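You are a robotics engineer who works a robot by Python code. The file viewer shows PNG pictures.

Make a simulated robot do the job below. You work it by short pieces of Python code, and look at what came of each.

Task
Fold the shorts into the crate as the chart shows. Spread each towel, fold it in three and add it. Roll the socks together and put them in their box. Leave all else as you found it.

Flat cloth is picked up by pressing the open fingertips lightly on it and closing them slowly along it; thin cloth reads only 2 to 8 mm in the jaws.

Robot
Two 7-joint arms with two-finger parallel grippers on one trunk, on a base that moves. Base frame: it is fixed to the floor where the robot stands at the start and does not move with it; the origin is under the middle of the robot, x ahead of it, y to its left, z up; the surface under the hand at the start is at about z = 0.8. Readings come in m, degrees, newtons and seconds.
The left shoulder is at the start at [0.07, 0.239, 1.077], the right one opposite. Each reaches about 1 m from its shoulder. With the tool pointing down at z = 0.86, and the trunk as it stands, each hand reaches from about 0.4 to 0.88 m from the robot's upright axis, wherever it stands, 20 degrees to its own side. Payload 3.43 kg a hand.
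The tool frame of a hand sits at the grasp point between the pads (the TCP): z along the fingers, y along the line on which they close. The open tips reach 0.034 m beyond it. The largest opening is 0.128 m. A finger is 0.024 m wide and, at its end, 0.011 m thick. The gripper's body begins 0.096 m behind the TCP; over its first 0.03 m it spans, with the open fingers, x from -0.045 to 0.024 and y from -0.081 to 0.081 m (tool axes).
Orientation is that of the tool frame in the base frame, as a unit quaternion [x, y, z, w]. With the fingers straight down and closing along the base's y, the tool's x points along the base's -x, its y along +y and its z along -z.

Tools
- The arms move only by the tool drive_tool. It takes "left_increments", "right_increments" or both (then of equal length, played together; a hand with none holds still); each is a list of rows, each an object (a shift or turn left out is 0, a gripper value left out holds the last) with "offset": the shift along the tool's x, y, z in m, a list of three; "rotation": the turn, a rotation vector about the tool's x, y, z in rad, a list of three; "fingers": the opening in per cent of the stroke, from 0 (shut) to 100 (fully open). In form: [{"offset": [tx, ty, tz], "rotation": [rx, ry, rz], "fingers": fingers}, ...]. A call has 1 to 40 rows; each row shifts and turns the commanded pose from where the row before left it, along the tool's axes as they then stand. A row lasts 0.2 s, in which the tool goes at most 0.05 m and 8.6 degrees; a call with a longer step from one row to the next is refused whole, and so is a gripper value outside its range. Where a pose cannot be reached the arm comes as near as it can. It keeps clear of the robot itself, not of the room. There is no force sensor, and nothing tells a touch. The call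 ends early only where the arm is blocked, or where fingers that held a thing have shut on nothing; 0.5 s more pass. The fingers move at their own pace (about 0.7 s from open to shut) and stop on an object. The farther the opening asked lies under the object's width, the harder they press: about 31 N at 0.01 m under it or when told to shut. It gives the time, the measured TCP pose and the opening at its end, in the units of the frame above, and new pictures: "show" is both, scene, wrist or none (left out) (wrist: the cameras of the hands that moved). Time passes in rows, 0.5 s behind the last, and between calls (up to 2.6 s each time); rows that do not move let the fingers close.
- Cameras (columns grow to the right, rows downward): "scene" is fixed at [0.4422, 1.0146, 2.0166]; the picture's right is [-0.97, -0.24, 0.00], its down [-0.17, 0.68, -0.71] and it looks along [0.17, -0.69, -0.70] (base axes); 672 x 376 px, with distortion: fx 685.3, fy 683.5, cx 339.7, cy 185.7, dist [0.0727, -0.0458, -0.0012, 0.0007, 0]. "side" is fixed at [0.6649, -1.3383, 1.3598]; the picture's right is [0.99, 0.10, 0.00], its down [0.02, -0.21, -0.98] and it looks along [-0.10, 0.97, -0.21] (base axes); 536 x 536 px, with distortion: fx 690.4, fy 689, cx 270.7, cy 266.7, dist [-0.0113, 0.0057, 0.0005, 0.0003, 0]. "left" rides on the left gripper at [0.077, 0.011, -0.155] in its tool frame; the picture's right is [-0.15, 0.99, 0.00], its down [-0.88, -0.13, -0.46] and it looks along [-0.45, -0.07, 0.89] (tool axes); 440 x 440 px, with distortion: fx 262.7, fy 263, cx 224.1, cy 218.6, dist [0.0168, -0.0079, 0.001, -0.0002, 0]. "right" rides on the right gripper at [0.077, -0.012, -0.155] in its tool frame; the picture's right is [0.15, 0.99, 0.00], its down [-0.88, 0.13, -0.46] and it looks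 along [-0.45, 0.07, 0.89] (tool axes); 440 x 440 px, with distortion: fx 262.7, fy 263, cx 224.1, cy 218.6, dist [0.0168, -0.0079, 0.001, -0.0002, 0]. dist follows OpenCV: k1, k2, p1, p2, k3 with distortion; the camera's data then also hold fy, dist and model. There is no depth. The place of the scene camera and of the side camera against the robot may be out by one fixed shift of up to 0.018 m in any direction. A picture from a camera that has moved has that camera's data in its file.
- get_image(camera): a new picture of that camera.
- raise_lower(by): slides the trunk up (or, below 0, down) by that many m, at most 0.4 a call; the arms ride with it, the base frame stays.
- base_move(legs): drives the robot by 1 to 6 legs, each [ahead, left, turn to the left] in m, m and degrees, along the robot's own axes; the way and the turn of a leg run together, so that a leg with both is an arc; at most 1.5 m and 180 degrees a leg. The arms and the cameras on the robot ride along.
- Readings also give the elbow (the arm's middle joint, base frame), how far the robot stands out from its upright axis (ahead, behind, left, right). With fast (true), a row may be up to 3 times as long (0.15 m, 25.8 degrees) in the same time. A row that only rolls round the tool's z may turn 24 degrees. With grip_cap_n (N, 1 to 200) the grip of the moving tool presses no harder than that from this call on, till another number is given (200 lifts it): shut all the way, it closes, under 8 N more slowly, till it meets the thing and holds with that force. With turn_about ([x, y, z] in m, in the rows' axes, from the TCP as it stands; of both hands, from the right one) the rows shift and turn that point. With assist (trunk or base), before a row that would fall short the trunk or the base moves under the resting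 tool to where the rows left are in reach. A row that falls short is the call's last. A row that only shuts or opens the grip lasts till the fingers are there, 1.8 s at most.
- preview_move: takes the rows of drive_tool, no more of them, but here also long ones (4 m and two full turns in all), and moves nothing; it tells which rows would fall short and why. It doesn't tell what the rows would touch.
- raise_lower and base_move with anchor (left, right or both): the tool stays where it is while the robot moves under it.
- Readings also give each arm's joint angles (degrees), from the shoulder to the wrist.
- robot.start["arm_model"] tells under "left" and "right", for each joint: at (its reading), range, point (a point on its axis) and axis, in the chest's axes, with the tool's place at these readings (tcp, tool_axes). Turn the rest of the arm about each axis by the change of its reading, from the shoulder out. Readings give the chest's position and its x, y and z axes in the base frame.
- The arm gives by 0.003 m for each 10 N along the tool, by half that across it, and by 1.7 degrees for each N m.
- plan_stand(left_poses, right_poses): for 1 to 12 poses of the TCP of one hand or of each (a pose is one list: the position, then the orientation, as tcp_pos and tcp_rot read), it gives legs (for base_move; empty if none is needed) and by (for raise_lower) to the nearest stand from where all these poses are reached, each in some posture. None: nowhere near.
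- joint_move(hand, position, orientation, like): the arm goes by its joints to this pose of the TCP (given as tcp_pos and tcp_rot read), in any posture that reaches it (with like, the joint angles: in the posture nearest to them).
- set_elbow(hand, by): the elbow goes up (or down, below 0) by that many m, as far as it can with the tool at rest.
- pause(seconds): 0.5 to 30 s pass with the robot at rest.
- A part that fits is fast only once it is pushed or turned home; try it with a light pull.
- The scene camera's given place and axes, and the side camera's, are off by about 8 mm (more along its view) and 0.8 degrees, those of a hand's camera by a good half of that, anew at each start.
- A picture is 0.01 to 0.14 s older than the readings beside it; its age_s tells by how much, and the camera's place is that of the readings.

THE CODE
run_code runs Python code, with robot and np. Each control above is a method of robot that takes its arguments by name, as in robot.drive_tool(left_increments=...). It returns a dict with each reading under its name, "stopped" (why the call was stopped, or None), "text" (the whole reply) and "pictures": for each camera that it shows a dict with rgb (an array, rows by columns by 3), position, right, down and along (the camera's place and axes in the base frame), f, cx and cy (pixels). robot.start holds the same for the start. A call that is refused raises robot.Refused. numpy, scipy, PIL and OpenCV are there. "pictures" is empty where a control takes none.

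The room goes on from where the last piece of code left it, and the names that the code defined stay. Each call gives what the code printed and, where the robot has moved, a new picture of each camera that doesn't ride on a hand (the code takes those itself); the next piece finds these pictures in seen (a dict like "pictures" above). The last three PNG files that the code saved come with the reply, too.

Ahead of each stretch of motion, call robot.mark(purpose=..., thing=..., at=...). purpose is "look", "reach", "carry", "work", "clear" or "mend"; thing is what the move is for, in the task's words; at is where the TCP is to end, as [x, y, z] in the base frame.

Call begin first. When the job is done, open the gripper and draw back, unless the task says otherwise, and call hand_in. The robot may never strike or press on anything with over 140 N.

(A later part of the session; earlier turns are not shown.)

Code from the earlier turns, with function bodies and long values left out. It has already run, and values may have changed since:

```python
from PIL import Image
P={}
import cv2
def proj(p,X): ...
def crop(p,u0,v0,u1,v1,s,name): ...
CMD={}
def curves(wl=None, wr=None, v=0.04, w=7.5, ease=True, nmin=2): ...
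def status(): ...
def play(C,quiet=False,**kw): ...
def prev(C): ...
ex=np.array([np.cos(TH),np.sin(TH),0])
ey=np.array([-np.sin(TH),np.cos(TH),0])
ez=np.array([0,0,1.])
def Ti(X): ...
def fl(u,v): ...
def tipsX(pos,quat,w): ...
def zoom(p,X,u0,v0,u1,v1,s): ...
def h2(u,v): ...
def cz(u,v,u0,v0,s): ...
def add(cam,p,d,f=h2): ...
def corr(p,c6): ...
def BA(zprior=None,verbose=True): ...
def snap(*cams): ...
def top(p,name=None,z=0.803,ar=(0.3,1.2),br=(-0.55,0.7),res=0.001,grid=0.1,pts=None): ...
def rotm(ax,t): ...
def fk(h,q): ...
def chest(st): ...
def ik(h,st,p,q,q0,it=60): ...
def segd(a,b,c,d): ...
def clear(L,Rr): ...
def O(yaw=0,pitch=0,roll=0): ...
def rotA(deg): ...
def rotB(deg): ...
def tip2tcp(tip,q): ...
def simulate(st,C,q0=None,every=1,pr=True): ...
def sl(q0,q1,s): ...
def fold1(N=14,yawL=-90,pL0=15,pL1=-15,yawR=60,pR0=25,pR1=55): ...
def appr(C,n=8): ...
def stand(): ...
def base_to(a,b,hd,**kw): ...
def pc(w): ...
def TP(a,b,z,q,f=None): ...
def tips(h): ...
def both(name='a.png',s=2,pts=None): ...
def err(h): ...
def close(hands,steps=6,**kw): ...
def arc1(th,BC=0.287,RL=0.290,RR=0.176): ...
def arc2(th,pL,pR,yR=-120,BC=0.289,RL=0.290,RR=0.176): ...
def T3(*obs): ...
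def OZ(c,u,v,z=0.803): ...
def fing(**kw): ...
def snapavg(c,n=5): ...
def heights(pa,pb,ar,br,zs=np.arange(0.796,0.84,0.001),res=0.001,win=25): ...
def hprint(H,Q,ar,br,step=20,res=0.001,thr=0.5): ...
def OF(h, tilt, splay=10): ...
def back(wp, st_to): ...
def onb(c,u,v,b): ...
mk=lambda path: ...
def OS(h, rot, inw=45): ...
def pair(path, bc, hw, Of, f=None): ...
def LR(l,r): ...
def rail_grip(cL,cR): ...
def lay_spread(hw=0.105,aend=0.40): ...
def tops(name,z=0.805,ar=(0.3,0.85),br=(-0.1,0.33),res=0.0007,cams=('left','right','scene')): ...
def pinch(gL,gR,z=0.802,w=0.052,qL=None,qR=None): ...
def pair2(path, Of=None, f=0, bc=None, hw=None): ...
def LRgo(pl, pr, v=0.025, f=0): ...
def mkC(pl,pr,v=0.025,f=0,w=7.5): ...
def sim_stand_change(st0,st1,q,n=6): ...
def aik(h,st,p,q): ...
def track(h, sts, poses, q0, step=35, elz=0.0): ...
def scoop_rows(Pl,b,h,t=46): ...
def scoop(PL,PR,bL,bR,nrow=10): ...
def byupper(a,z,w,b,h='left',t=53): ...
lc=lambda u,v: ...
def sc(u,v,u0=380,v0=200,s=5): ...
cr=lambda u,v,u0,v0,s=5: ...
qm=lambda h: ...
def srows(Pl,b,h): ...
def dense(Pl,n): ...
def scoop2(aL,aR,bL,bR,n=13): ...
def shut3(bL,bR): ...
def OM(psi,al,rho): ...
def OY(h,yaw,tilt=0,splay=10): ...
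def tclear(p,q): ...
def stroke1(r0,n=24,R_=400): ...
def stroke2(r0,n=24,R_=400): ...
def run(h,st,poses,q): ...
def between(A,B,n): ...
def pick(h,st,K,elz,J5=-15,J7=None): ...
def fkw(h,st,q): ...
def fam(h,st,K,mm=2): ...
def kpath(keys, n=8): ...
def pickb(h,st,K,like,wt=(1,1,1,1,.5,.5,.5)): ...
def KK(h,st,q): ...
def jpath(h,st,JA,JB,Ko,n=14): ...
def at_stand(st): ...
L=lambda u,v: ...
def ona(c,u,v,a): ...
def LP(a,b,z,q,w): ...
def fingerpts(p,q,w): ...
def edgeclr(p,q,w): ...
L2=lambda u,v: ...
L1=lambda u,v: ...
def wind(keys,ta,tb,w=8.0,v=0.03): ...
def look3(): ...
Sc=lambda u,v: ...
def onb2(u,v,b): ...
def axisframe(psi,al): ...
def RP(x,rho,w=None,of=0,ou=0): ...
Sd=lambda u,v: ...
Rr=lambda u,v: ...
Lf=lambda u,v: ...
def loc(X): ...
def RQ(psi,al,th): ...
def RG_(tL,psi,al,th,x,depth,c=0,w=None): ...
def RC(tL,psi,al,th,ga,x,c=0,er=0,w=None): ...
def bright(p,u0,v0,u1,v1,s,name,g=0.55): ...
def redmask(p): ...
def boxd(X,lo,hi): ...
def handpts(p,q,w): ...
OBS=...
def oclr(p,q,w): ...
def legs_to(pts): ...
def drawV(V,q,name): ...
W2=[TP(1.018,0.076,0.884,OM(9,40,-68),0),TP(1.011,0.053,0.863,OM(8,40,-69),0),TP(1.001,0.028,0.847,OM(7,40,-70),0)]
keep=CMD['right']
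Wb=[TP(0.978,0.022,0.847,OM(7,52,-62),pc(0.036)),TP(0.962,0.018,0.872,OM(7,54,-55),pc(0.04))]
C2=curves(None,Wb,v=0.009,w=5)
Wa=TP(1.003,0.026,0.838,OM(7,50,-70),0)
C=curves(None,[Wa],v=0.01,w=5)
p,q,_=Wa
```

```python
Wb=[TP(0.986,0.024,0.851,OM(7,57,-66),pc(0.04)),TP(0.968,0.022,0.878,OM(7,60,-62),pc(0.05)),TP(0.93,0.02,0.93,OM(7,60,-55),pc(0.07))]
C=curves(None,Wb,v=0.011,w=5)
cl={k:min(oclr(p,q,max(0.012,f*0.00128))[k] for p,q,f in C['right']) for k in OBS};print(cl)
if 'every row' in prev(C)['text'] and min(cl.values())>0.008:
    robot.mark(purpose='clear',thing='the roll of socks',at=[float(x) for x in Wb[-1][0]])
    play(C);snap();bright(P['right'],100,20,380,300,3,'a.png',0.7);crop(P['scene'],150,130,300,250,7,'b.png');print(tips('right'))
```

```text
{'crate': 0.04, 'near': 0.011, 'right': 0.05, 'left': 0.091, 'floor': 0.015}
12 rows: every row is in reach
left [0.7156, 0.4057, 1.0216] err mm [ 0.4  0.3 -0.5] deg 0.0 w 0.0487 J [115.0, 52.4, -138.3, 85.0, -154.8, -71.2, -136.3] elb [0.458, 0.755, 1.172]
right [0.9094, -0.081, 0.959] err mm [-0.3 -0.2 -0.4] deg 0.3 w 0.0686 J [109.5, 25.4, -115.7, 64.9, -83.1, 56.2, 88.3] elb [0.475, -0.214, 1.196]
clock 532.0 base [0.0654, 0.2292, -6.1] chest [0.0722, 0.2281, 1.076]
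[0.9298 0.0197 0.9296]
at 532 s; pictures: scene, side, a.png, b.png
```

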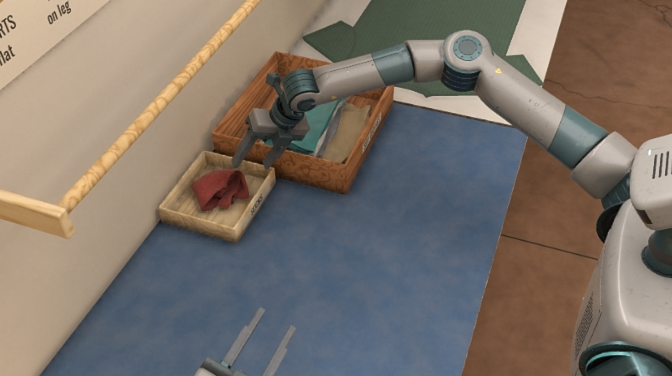

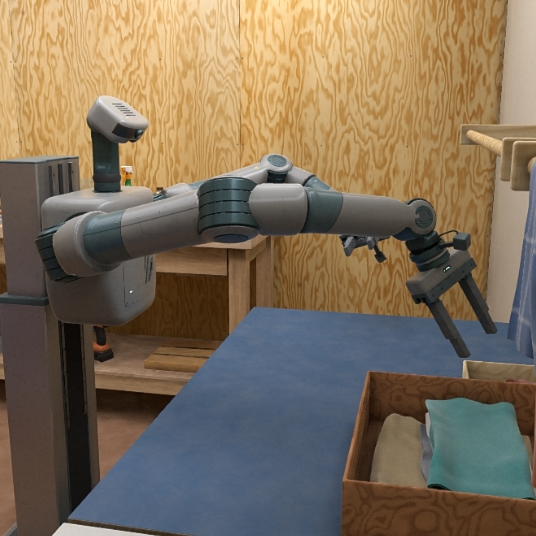

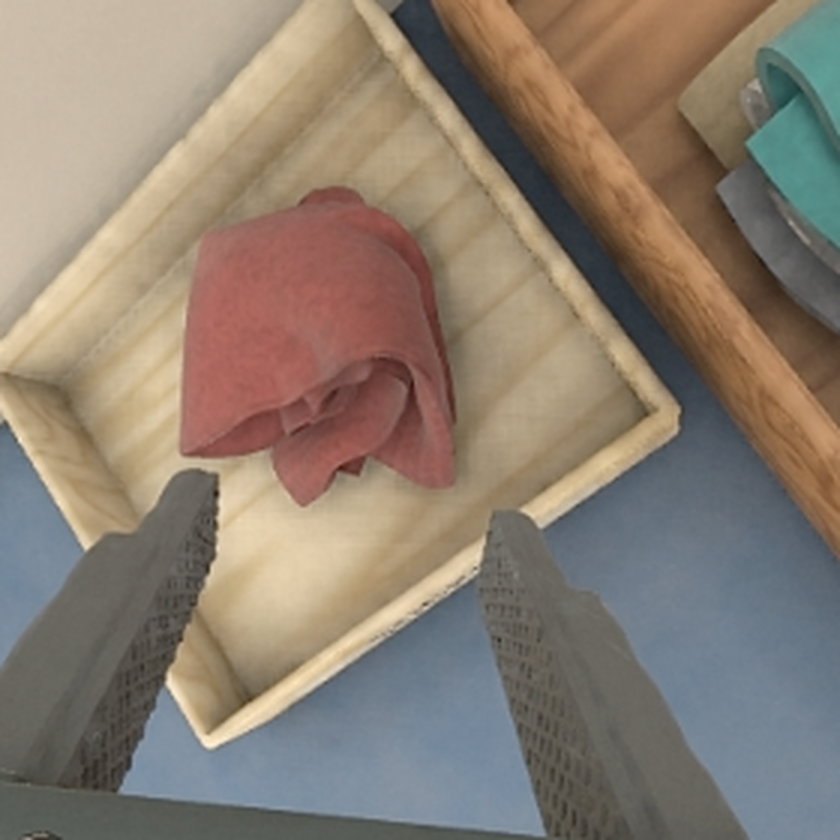

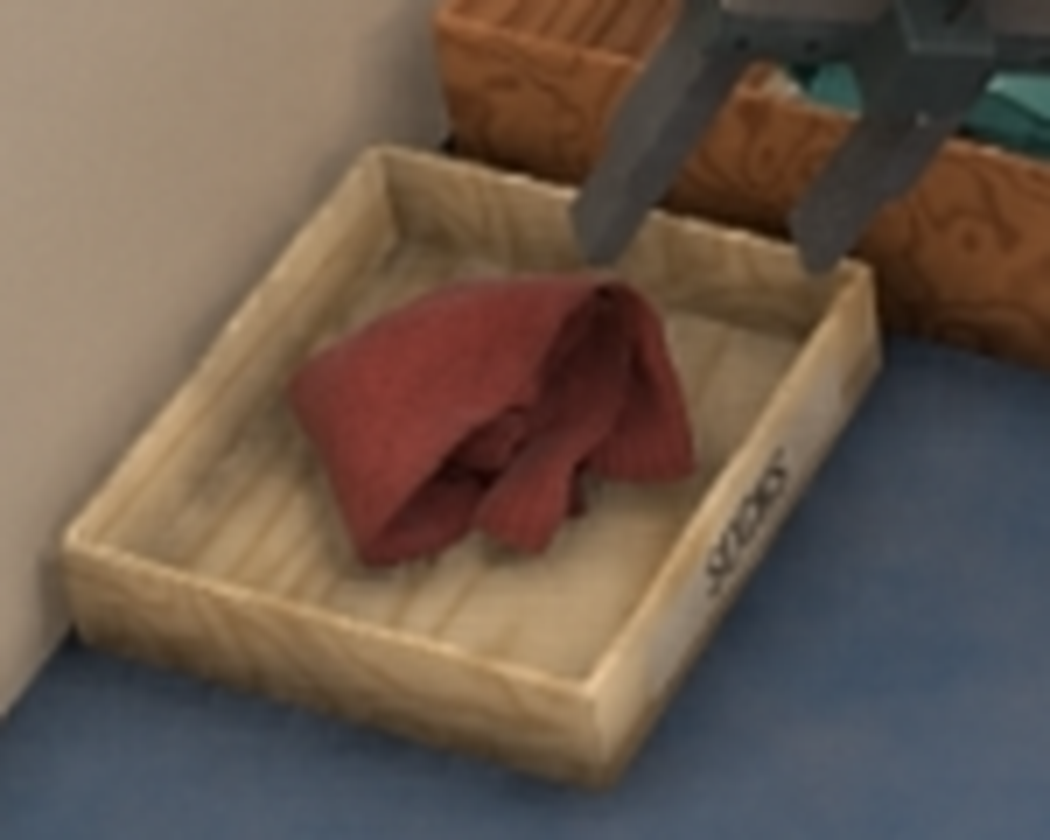

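```python
snap()
Image.fromarray(np.hstack([top(P[c],z=0.83,ar=(0.9,1.13),br=(-0.08,0.17),res=0.0003,grid=0.02) for c in('right','scene')])).save('a.png')
bright(P['right'],150,70,265,200,8,'b.png',0.6);bright(P['scene'],185,160,260,220,14,'c.png',0.55)
```

```text
at 532 s; pictures: a.png, b.png, c.png
```

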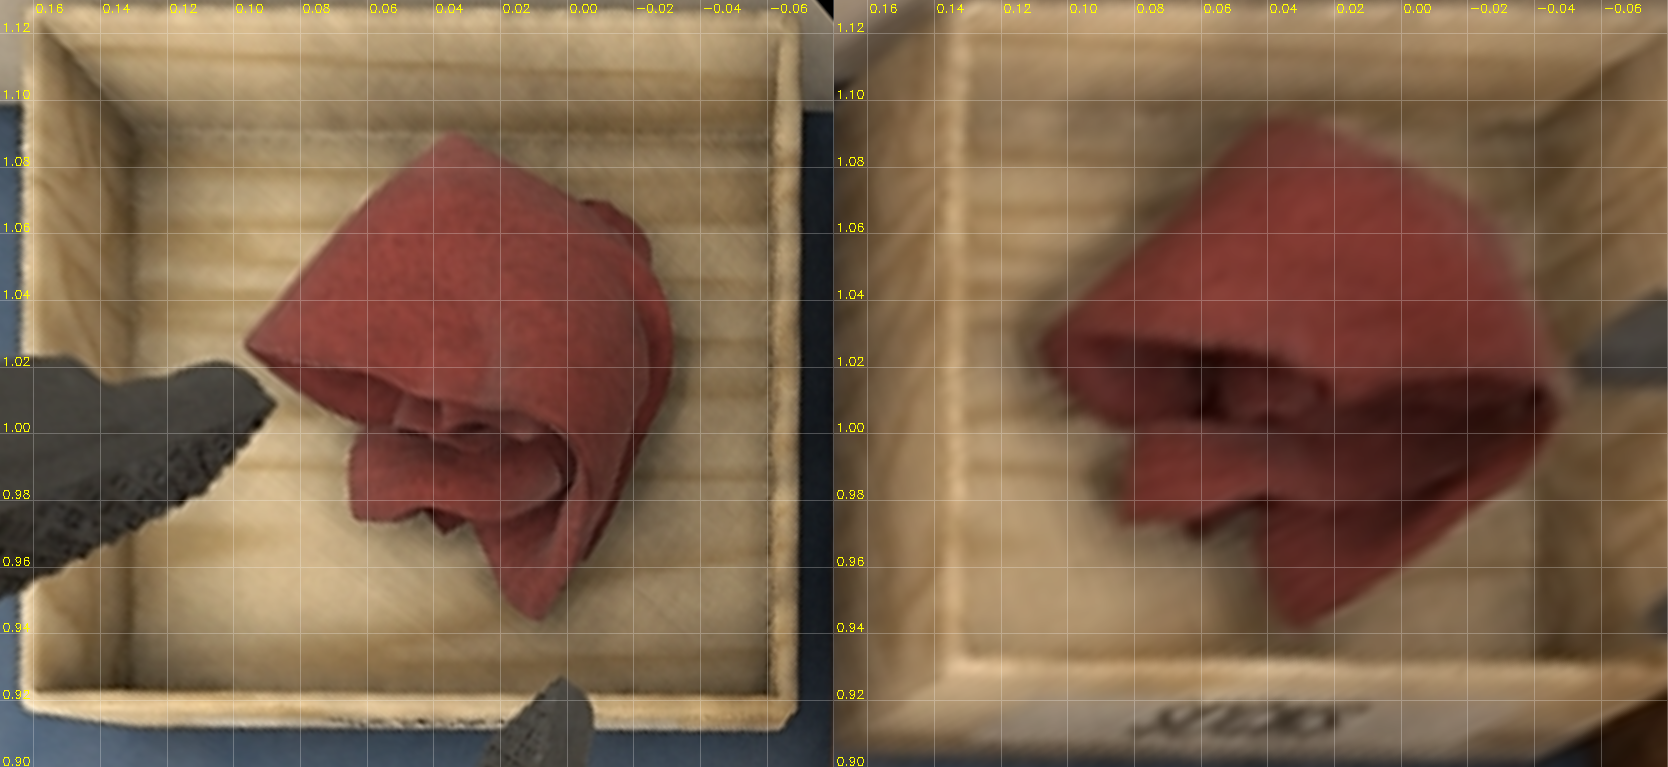

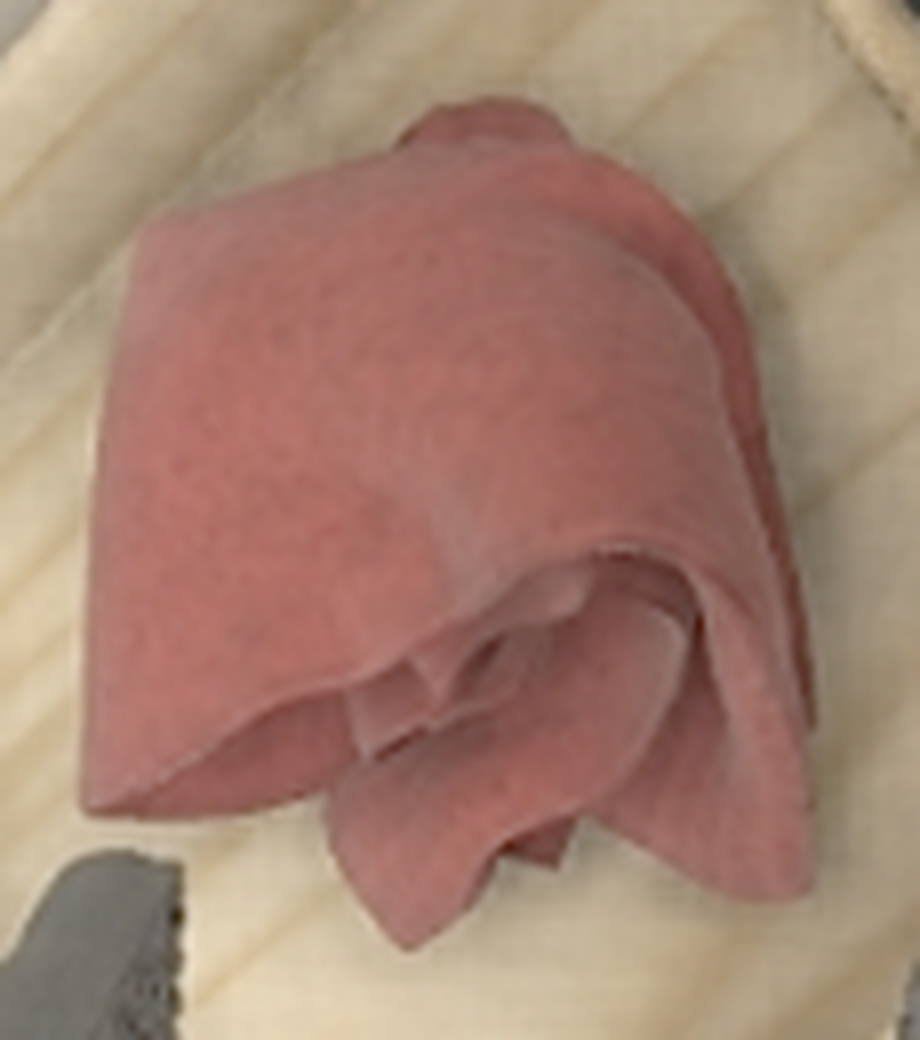

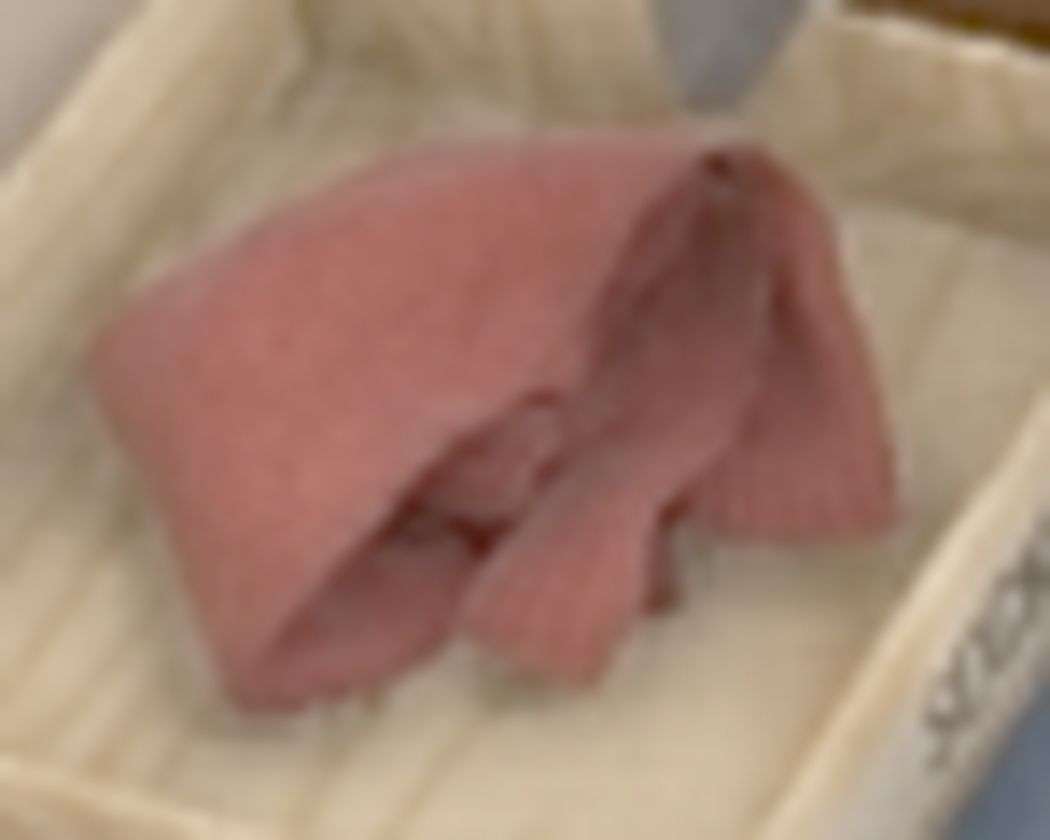

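```python
Rr=lambda u,v:(P['right'],)+cr(u,v,150,70,8);Sc=lambda u,v:(P['scene'],)+cr(u,v,185,160,14)
KP={}
for n,a,b in[('F',(150,228),(88,365)),('H',(82,810),(245,710)),('bulge',(690,575),(735,150)),('Co',(805,895),(900,525)),('Ci',(408,948),(590,685)),('Ci2',(555,868),(668,608)),('edge mid',(460,615),(545,390)),('Ci3',(325,800),(465,625))]:
    KP[n],e=T3(Rr(*a),Sc(*b));print(n,KP[n],e)
g=np.mgrid[0.92:1.11:0.003,-0.06:0.145:0.003,0.807:0.9:0.003].reshape(3,-1).T;Wd=g@np.array([ex,ey,ez])
ok=np.ones(len(g),bool)
for c in('scene','right'):
    red,_=redmask(P[c]);red=cv2.morphologyEx(red.astype(np.uint8),cv2.MORPH_CLOSE,np.ones((3,3)))>0
    uv=np.round(proj(P[c],Wd)).astype(int);ok&=red[np.clip(uv[:,1],0,red.shape[0]-1),np.clip(uv[:,0],0,red.shape[1]-1)]
V=g[ok]
for a in np.arange(1.09,0.95,-0.015): print('%.3f'%a,' '.join('%3d'%(round((V[m,2].max()-0.8)*1000)) if m.any() else '  .' for b in np.arange(0.1,-0.04,-0.0125) for m in[(abs(V[:,0]-a)<0.002)&(abs(V[:,1]-b)<0.002)]))
bright(P['side'],470,355,536,400,12,'a.png',0.7)
print(onb(P['side'],515,378,0.0))
```

```text
F [1.0967 0.0359 0.8209] [0.001, 0.001]
H [1.0313 0.1011 0.8213] [0.0001, 0.0001]
bulge [ 0.9814 -0.0083  0.8693] [0.005, 0.005]
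Co [0.9497 0.0134 0.8098] [0.0016, 0.0016]
Ci [0.9814 0.0699 0.8136] [0.0014, 0.0014]
Ci2 [0.979  0.0442 0.8079] [0.0024, 0.0024]
edge mid [1.0087 0.0264 0.8351] [0.0018, 0.0018]
Ci3 [1.0075 0.0665 0.8163] [0.0007, 0.0007]
1.090   .   .   .   .   .  25  22   .   .   .   .   .
1.075   .   .   .   .  31  40  43  34  19  16   .   .
1.060   .   .   .  34  46  58  58  52  43  37   7   .
1.045   .  19  34  46  61  73  70  64  55  49  37   .
1.030  22  34  49  61  73  91  85  76  64  55  43   .
1.015   .   .  61  76  88  97  94  79  70  58  49   .
1.000   .   .   .  88  97  97  97  85  73  64  52   .
0.985   .   .   .  34  97  97  97  88  79  64   .   .
0.970   .   .   .   .  64  97  97  91  73   .   .   .
0.955   .   .   .   .   .  97  97  58   .   .   .   .
[0.9965 0.     0.8738]
at 532 s; pictures: a.png
```

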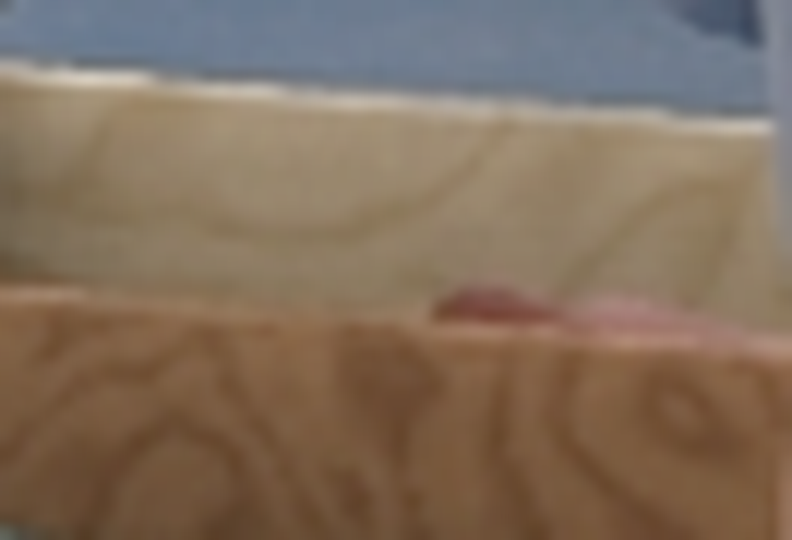

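```python
qd=OM(-3,44,-10)
Wm=[TP(1.015,0.005,0.905,OM(0,47,-22),pc(0.03)),TP(1.04,0.003,0.866,qd,pc(0.018)),TP(1.041,0.003,0.843,qd,pc(0.018))]
Wd_=[TP(1.025,0.035,0.842,OM(-4,46,-10),pc(0.018)),TP(0.998,0.06,0.842,OM(-5,48,-10),pc(0.018))]
C=curves(None,Wm,v=0.018,w=7)
keep=CMD['right'];CMD['right']=C['right'][-1];C2=curves(None,Wd_,v=0.011);CMD['right']=keep
C['right']+=C2['right']
cl={k:min(oclr(p,q,max(0.012,f*0.00128))[k] for p,q,f in C['right']) for k in OBS};print(cl)
q1,e,c=simulate(stand(),C,every=5);print(e)
if 'every row' in prev(C)['text'] and min(cl.values())>0.008:
    robot.mark(purpose='mend',thing='the roll of socks: snug it up in the box',at=[float(x) for x in Wd_[-1][0]])
    play(C);snap();bright(P['right'],100,60,360,300,4,'a.png',0.7);crop(P['scene'],150,130,300,250,7,'b.png');print(tips('right'))
```

```text
{'crate': 0.017, 'near': 0.03, 'right': 0.035, 'left': 0.049, 'floor': 0.023}
0  l e0.000 [ 114   51 -138   83 -154  -72 -136] el[0.38 0.8  1.17] r e0.000 [ 107   23 -115   59  -83   56   82] el[ 0.5  -0.14  1.19] clr 0.349
5  l e0.000 [ 114   51 -138   83 -154  -72 -136] el[0.38 0.8  1.17] r e0.000 [ 101   18 -117   47  -92   43   59] el[ 0.52 -0.11  1.14] clr 0.349
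10  l e0.000 [ 114   51 -138   83 -154  -72 -136] el[0.38 0.8  1.17] r e0.000 [  95   14 -119   41  -96   37   54] el[ 0.53 -0.08  1.1 ] clr 0.349
15  l e0.000 [ 114   51 -138   83 -154  -72 -136] el[0.38 0.8  1.17] r e0.000 [  98   13 -122   49  -98   42   64] el[ 0.53 -0.07  1.12] clr 0.349
17  l e0.000 [ 114   51 -138   83 -154  -72 -136] el[0.38 0.8  1.17] r e0.000 [  99   13 -123   53 -100   43   68] el[ 0.53 -0.08  1.13] clr 0.337
0.0002756588580388688
18 rows: every row is in reach
left [0.7156, 0.4059, 1.0216] err mm [ 0.4  0.5 -0.5] deg 0.0 w 0.0487 J [114.9, 52.4, -138.3, 85.0, -154.8, -71.1, -136.4] elb [0.458, 0.755, 1.173]
right [0.9761, -0.0435, 0.8674] err mm [-0.2  0.2  0.1] deg 0.1 w 0.0188 J [100.9, 14.7, -123.3, 56.9, -101.9, 43.4, 71.6] elb [0.518, -0.143, 1.14]
clock 536.6 base [0.0654, 0.2292, -6.1] chest [0.0725, 0.2285, 1.0769]
[0.9977 0.0603 0.8421]
at 537 s; pictures: scene, side, a.png, b.png
```

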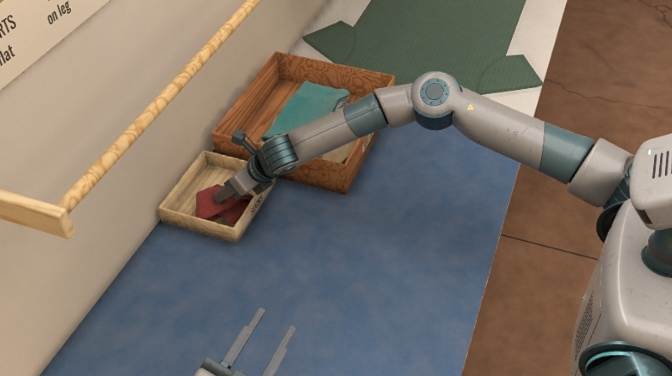

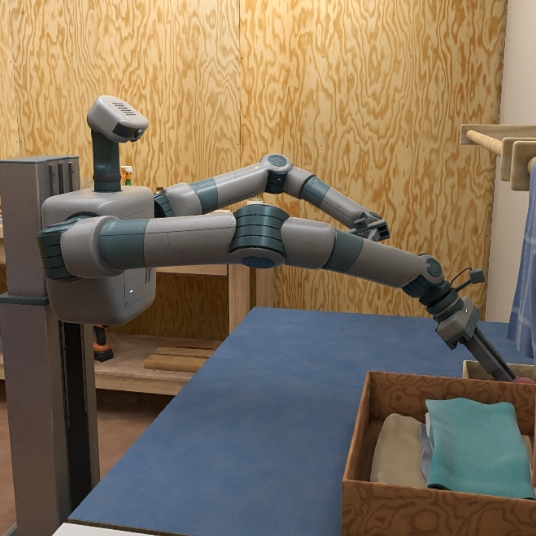

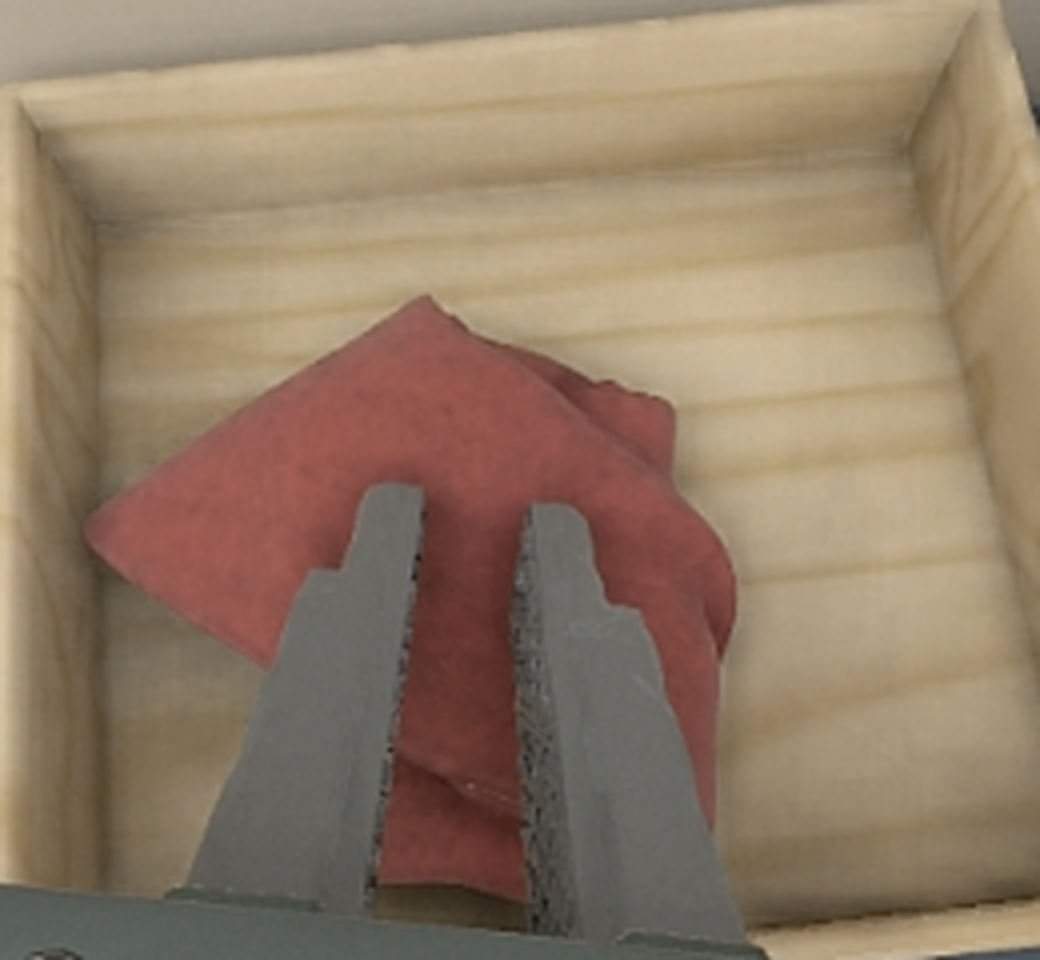

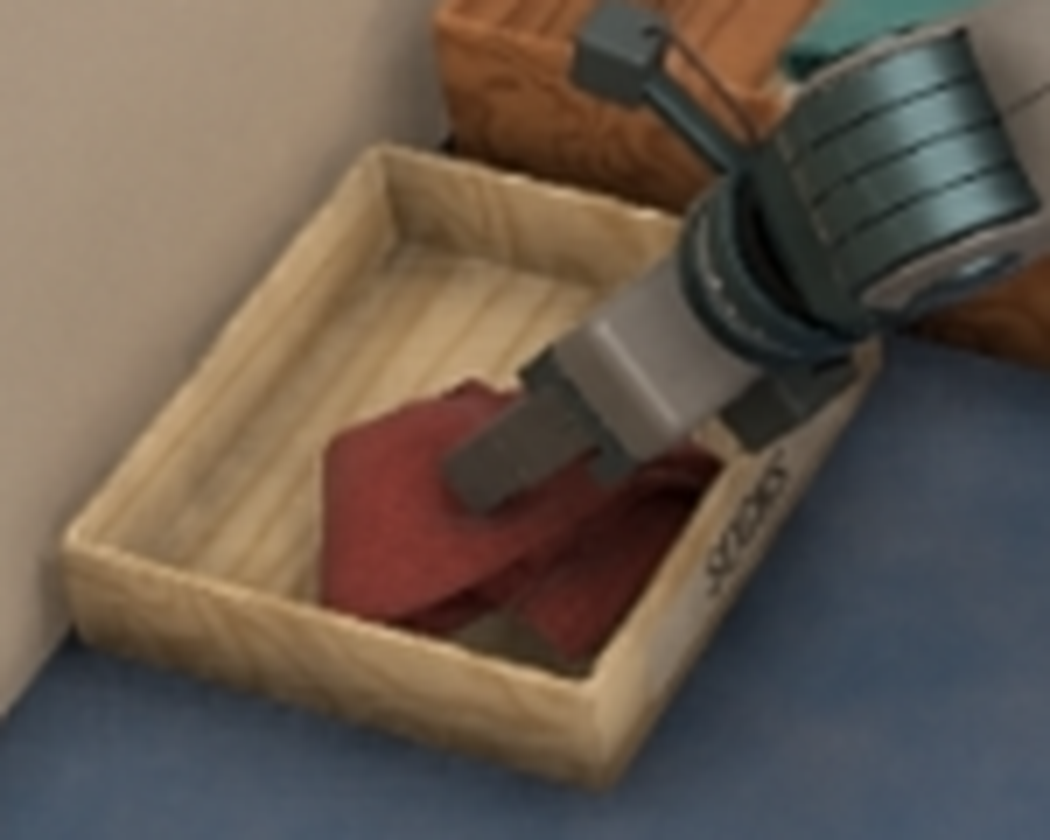

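```python
Image.fromarray(np.hstack([top(P[c],z=0.822,ar=(0.9,1.13),br=(-0.08,0.17),res=0.0003,grid=0.02) for c in('right','scene')])).save('a.png')
bright(P['scene'],185,170,265,235,13,'c.png',0.55)
```

```text
at 537 s; pictures: a.png, c.png
```

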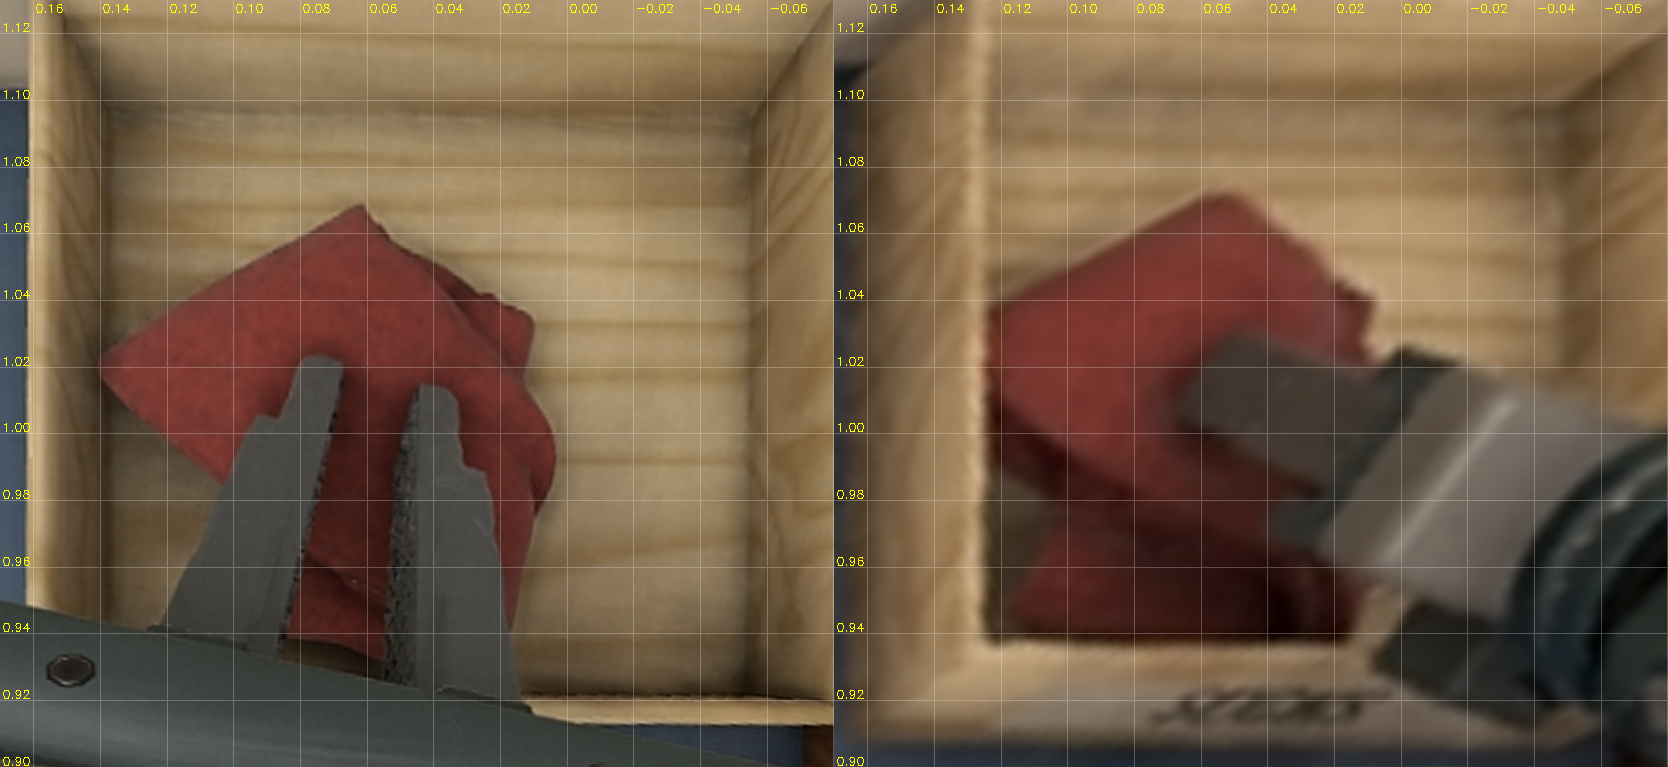

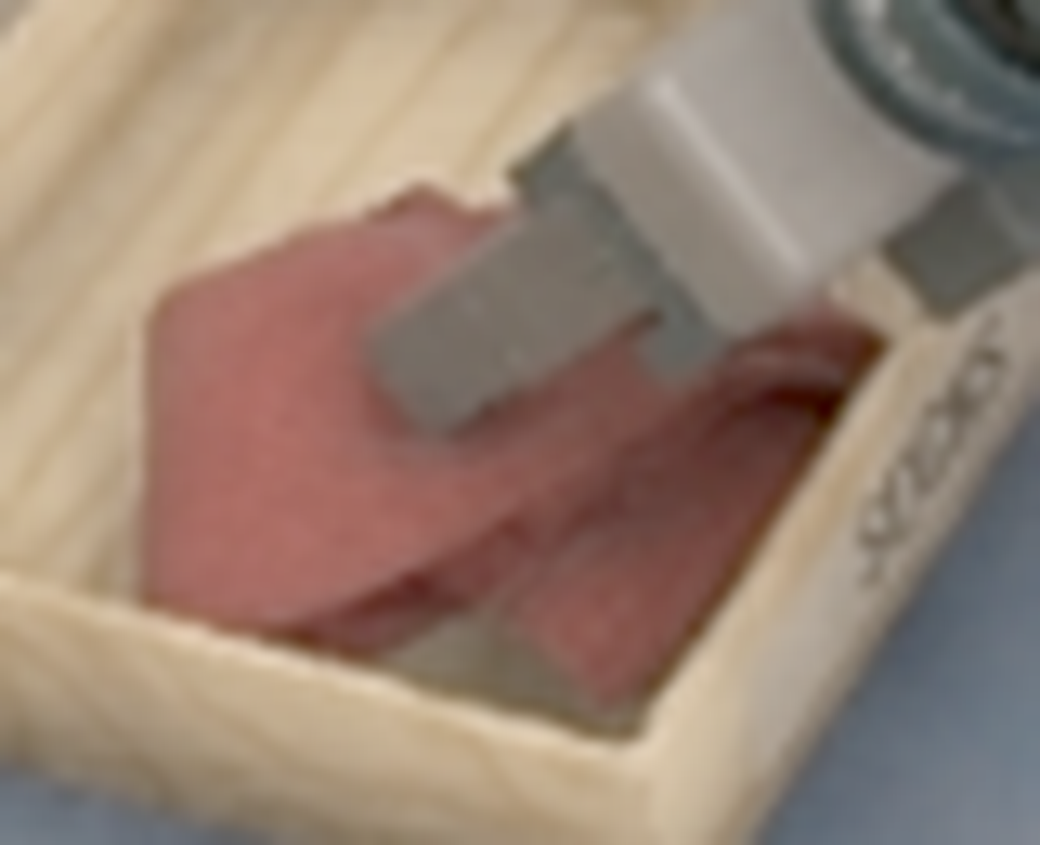

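```python
Wu=[TP(0.992,0.06,0.872,OM(-8,49,-8),pc(0.04)),TP(0.975,0.075,0.925,OM(-20,52,-4),pc(0.10))]
C=curves(None,Wu,v=0.018,w=6)
if 'every row' in prev(C)['text']:
    robot.mark(purpose='clear',thing='the roll of socks',at=[float(x) for x in Wu[-1][0]])
    play(C);snap();bright(P['right'],110,90,350,310,4,'b.png',0.65);bright(P['scene'],185,170,265,235,13,'c.png',0.55)
    Image.fromarray(np.hstack([top(P[c],z=0.825,ar=(0.9,1.13),br=(-0.08,0.17),res=0.0003,grid=0.02) for c in('right','scene')])).save('a.png')
```

```text
7 rows: every row is in reach
left [0.7157, 0.406, 1.0215] err mm [ 0.5  0.6 -0.6] deg 0.0 w 0.0487 J [114.9, 52.3, -138.3, 85.0, -154.8, -71.1, -136.3] elb [0.458, 0.755, 1.173]
right [0.958, -0.0217, 0.9517] err mm [-0.6 -0.2 -0.1] deg 0.4 w 0.1002 J [107.2, 9.2, -121.2, 52.9, -94.6, 60.6, 72.6] elb [0.518, -0.102, 1.188]
clock 538.6 base [0.0654, 0.2292, -6.1] chest [0.0725, 0.2288, 1.0769]
at 539 s; pictures: scene, side, b.png, c.png, a.png
```

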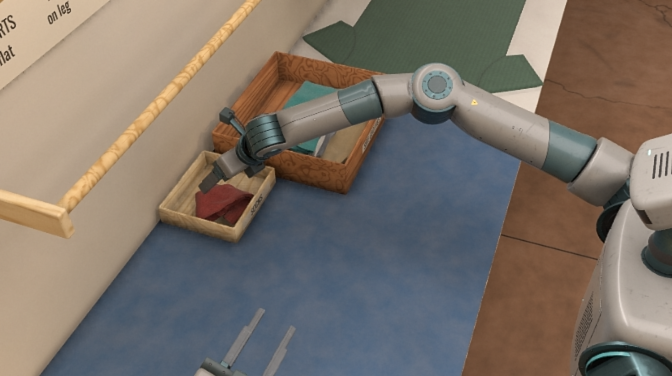

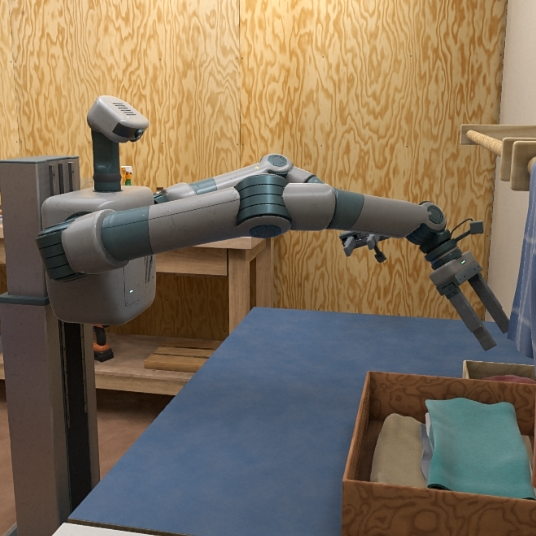

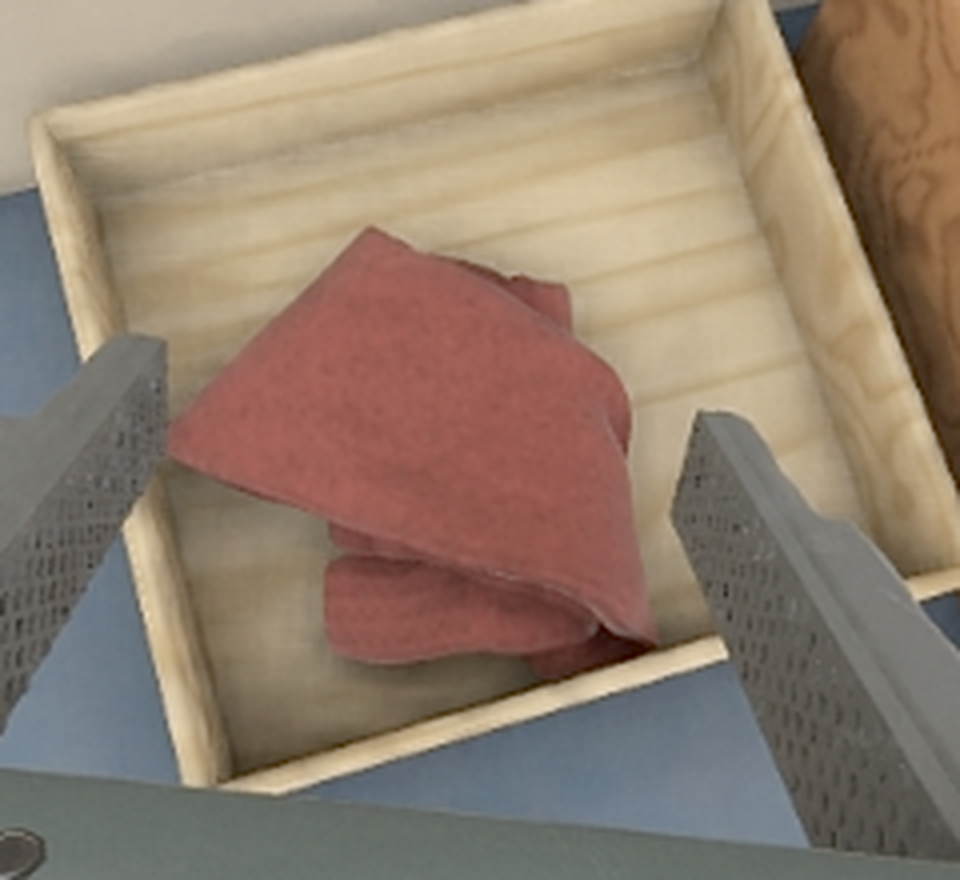

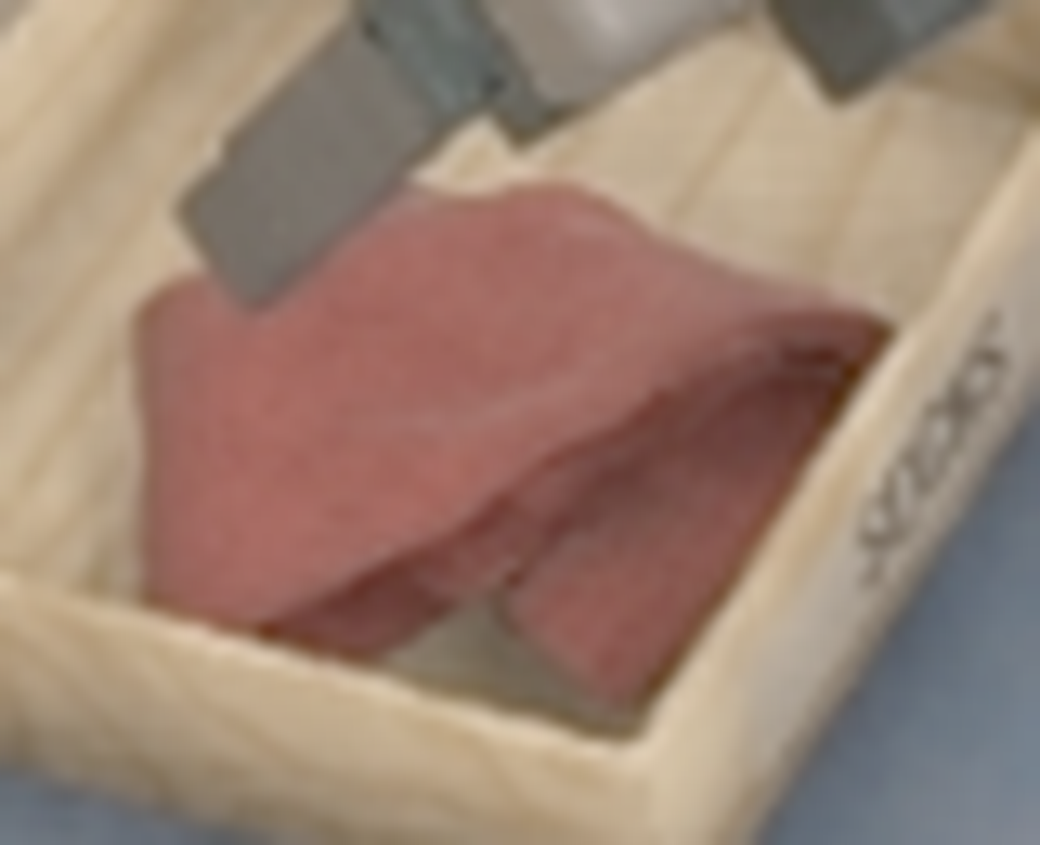

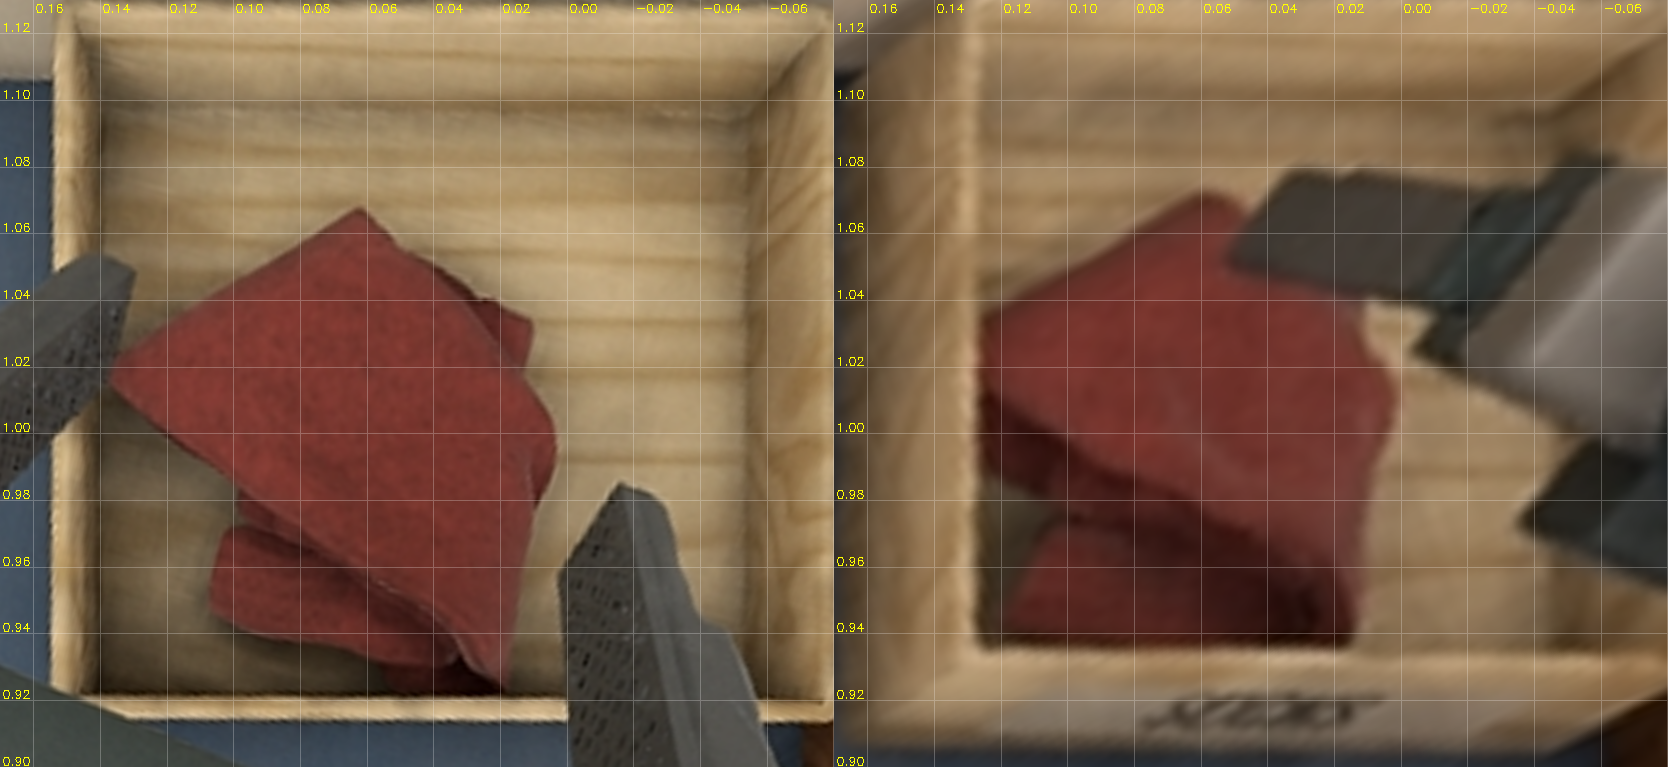

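```python
import datetime;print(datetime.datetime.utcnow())
Rr=lambda u,v:(P['right'],)+cr(u,v,110,90,4);Sc=lambda u,v:(P['scene'],)+cr(u,v,185,170,13)
for n,a,b in[('F',(372,228),(138,315)),('corner',(655,642),(890,325)),('bump',(630,405),(560,185)),('Ci',(328,648),(620,695)),('Ci3',(327,568),(505,605))]:
    print(n,T3(Rr(*a),Sc(*b)))
print('rim L',[OZ('right',*cr(u,v,110,90,4),0.849) for u,v in[(55,135),(225,780),(725,640)]])
for yaw,be,a,b,w in[(-15,48,1.018,0.05,0.124),(-20,48,1.018,0.05,0.124),(-20,50,1.015,0.048,0.12),(-25,48,1.018,0.048,0.12)]:
    Wg=TP(a,b,0.8195,OM(yaw,be,0),pc(w));r=aik('right',stand(),Wg[0],Wg[1])
    print(yaw,be,oclr(Wg[0],Wg[1],w),'reach',None if r is None else r[0][0][3].round())
```

```text
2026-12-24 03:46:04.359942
F (array([1.0682, 0.062 , 0.8266]), [0.002, 0.002])
corner (array([0.927 , 0.0252, 0.8402]), [0.0042, 0.0042])
bump (array([0.996 , 0.0124, 0.8412]), [0.0086, 0.0086])
Ci (array([0.9493, 0.1083, 0.8139]), [0.0003, 0.0003])
Ci3 (array([0.9719, 0.1028, 0.8241]), [0.0014, 0.0014])
rim L [array([1.1051, 0.1414, 0.849 ]), array([0.9223, 0.1397, 0.849 ]), array([0.9191, 0.0067, 0.849 ])]
Traceback (most recent call last):
  File "code206", line 7, in <module>
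    Wg=TP(a,b,0.8195,OM(yaw,be,0),pc(w));r=aik('right',stand(),Wg[0],Wg[1])
                                           ~~~^^^^^^^^^^^^^^^^^^^^^^^^^^^^^
  File "code59", line 11, in aik
    Ra=R.align_vectors([u,[0,0,-1]],[W4[i]/D4[i],E_/0.43],weights=[1e6,1])[0]
                                     ~~^^^
IndexError: tuple index out of range
at 539 s; pictures: none, as the robot has not moved
```

```python
snap()
from PIL import Image
for c in ['scene','side','right']:
    Image.fromarray(P[c]['rgb']).resize((P[c]['rgb'].shape[1]*2,P[c]['rgb'].shape[0]*2),Image.LANCZOS).save(f'/tmp/now_{c}.png')
status()
```

```text
left [0.7157, 0.406, 1.0215] err mm [ 0.5  0.6 -0.6] deg 0.0 w 0.0487 J [114.9, 52.3, -138.3, 85.0, -154.8, -71.1, -136.3] elb [0.458, 0.755, 1.173]
right [0.958, -0.0217, 0.9517] err mm [-0.6 -0.2 -0.1] deg 0.4 w 0.1002 J [107.2, 9.2, -121.2, 52.9, -94.6, 60.6, 72.6] elb [0.518, -0.102, 1.188]
clock 538.6 base [0.0654, 0.2292, -6.1] chest [0.0725, 0.2288, 1.0769]
at 539 s; pictures: now_scene.png, now_side.png, now_right.png
```

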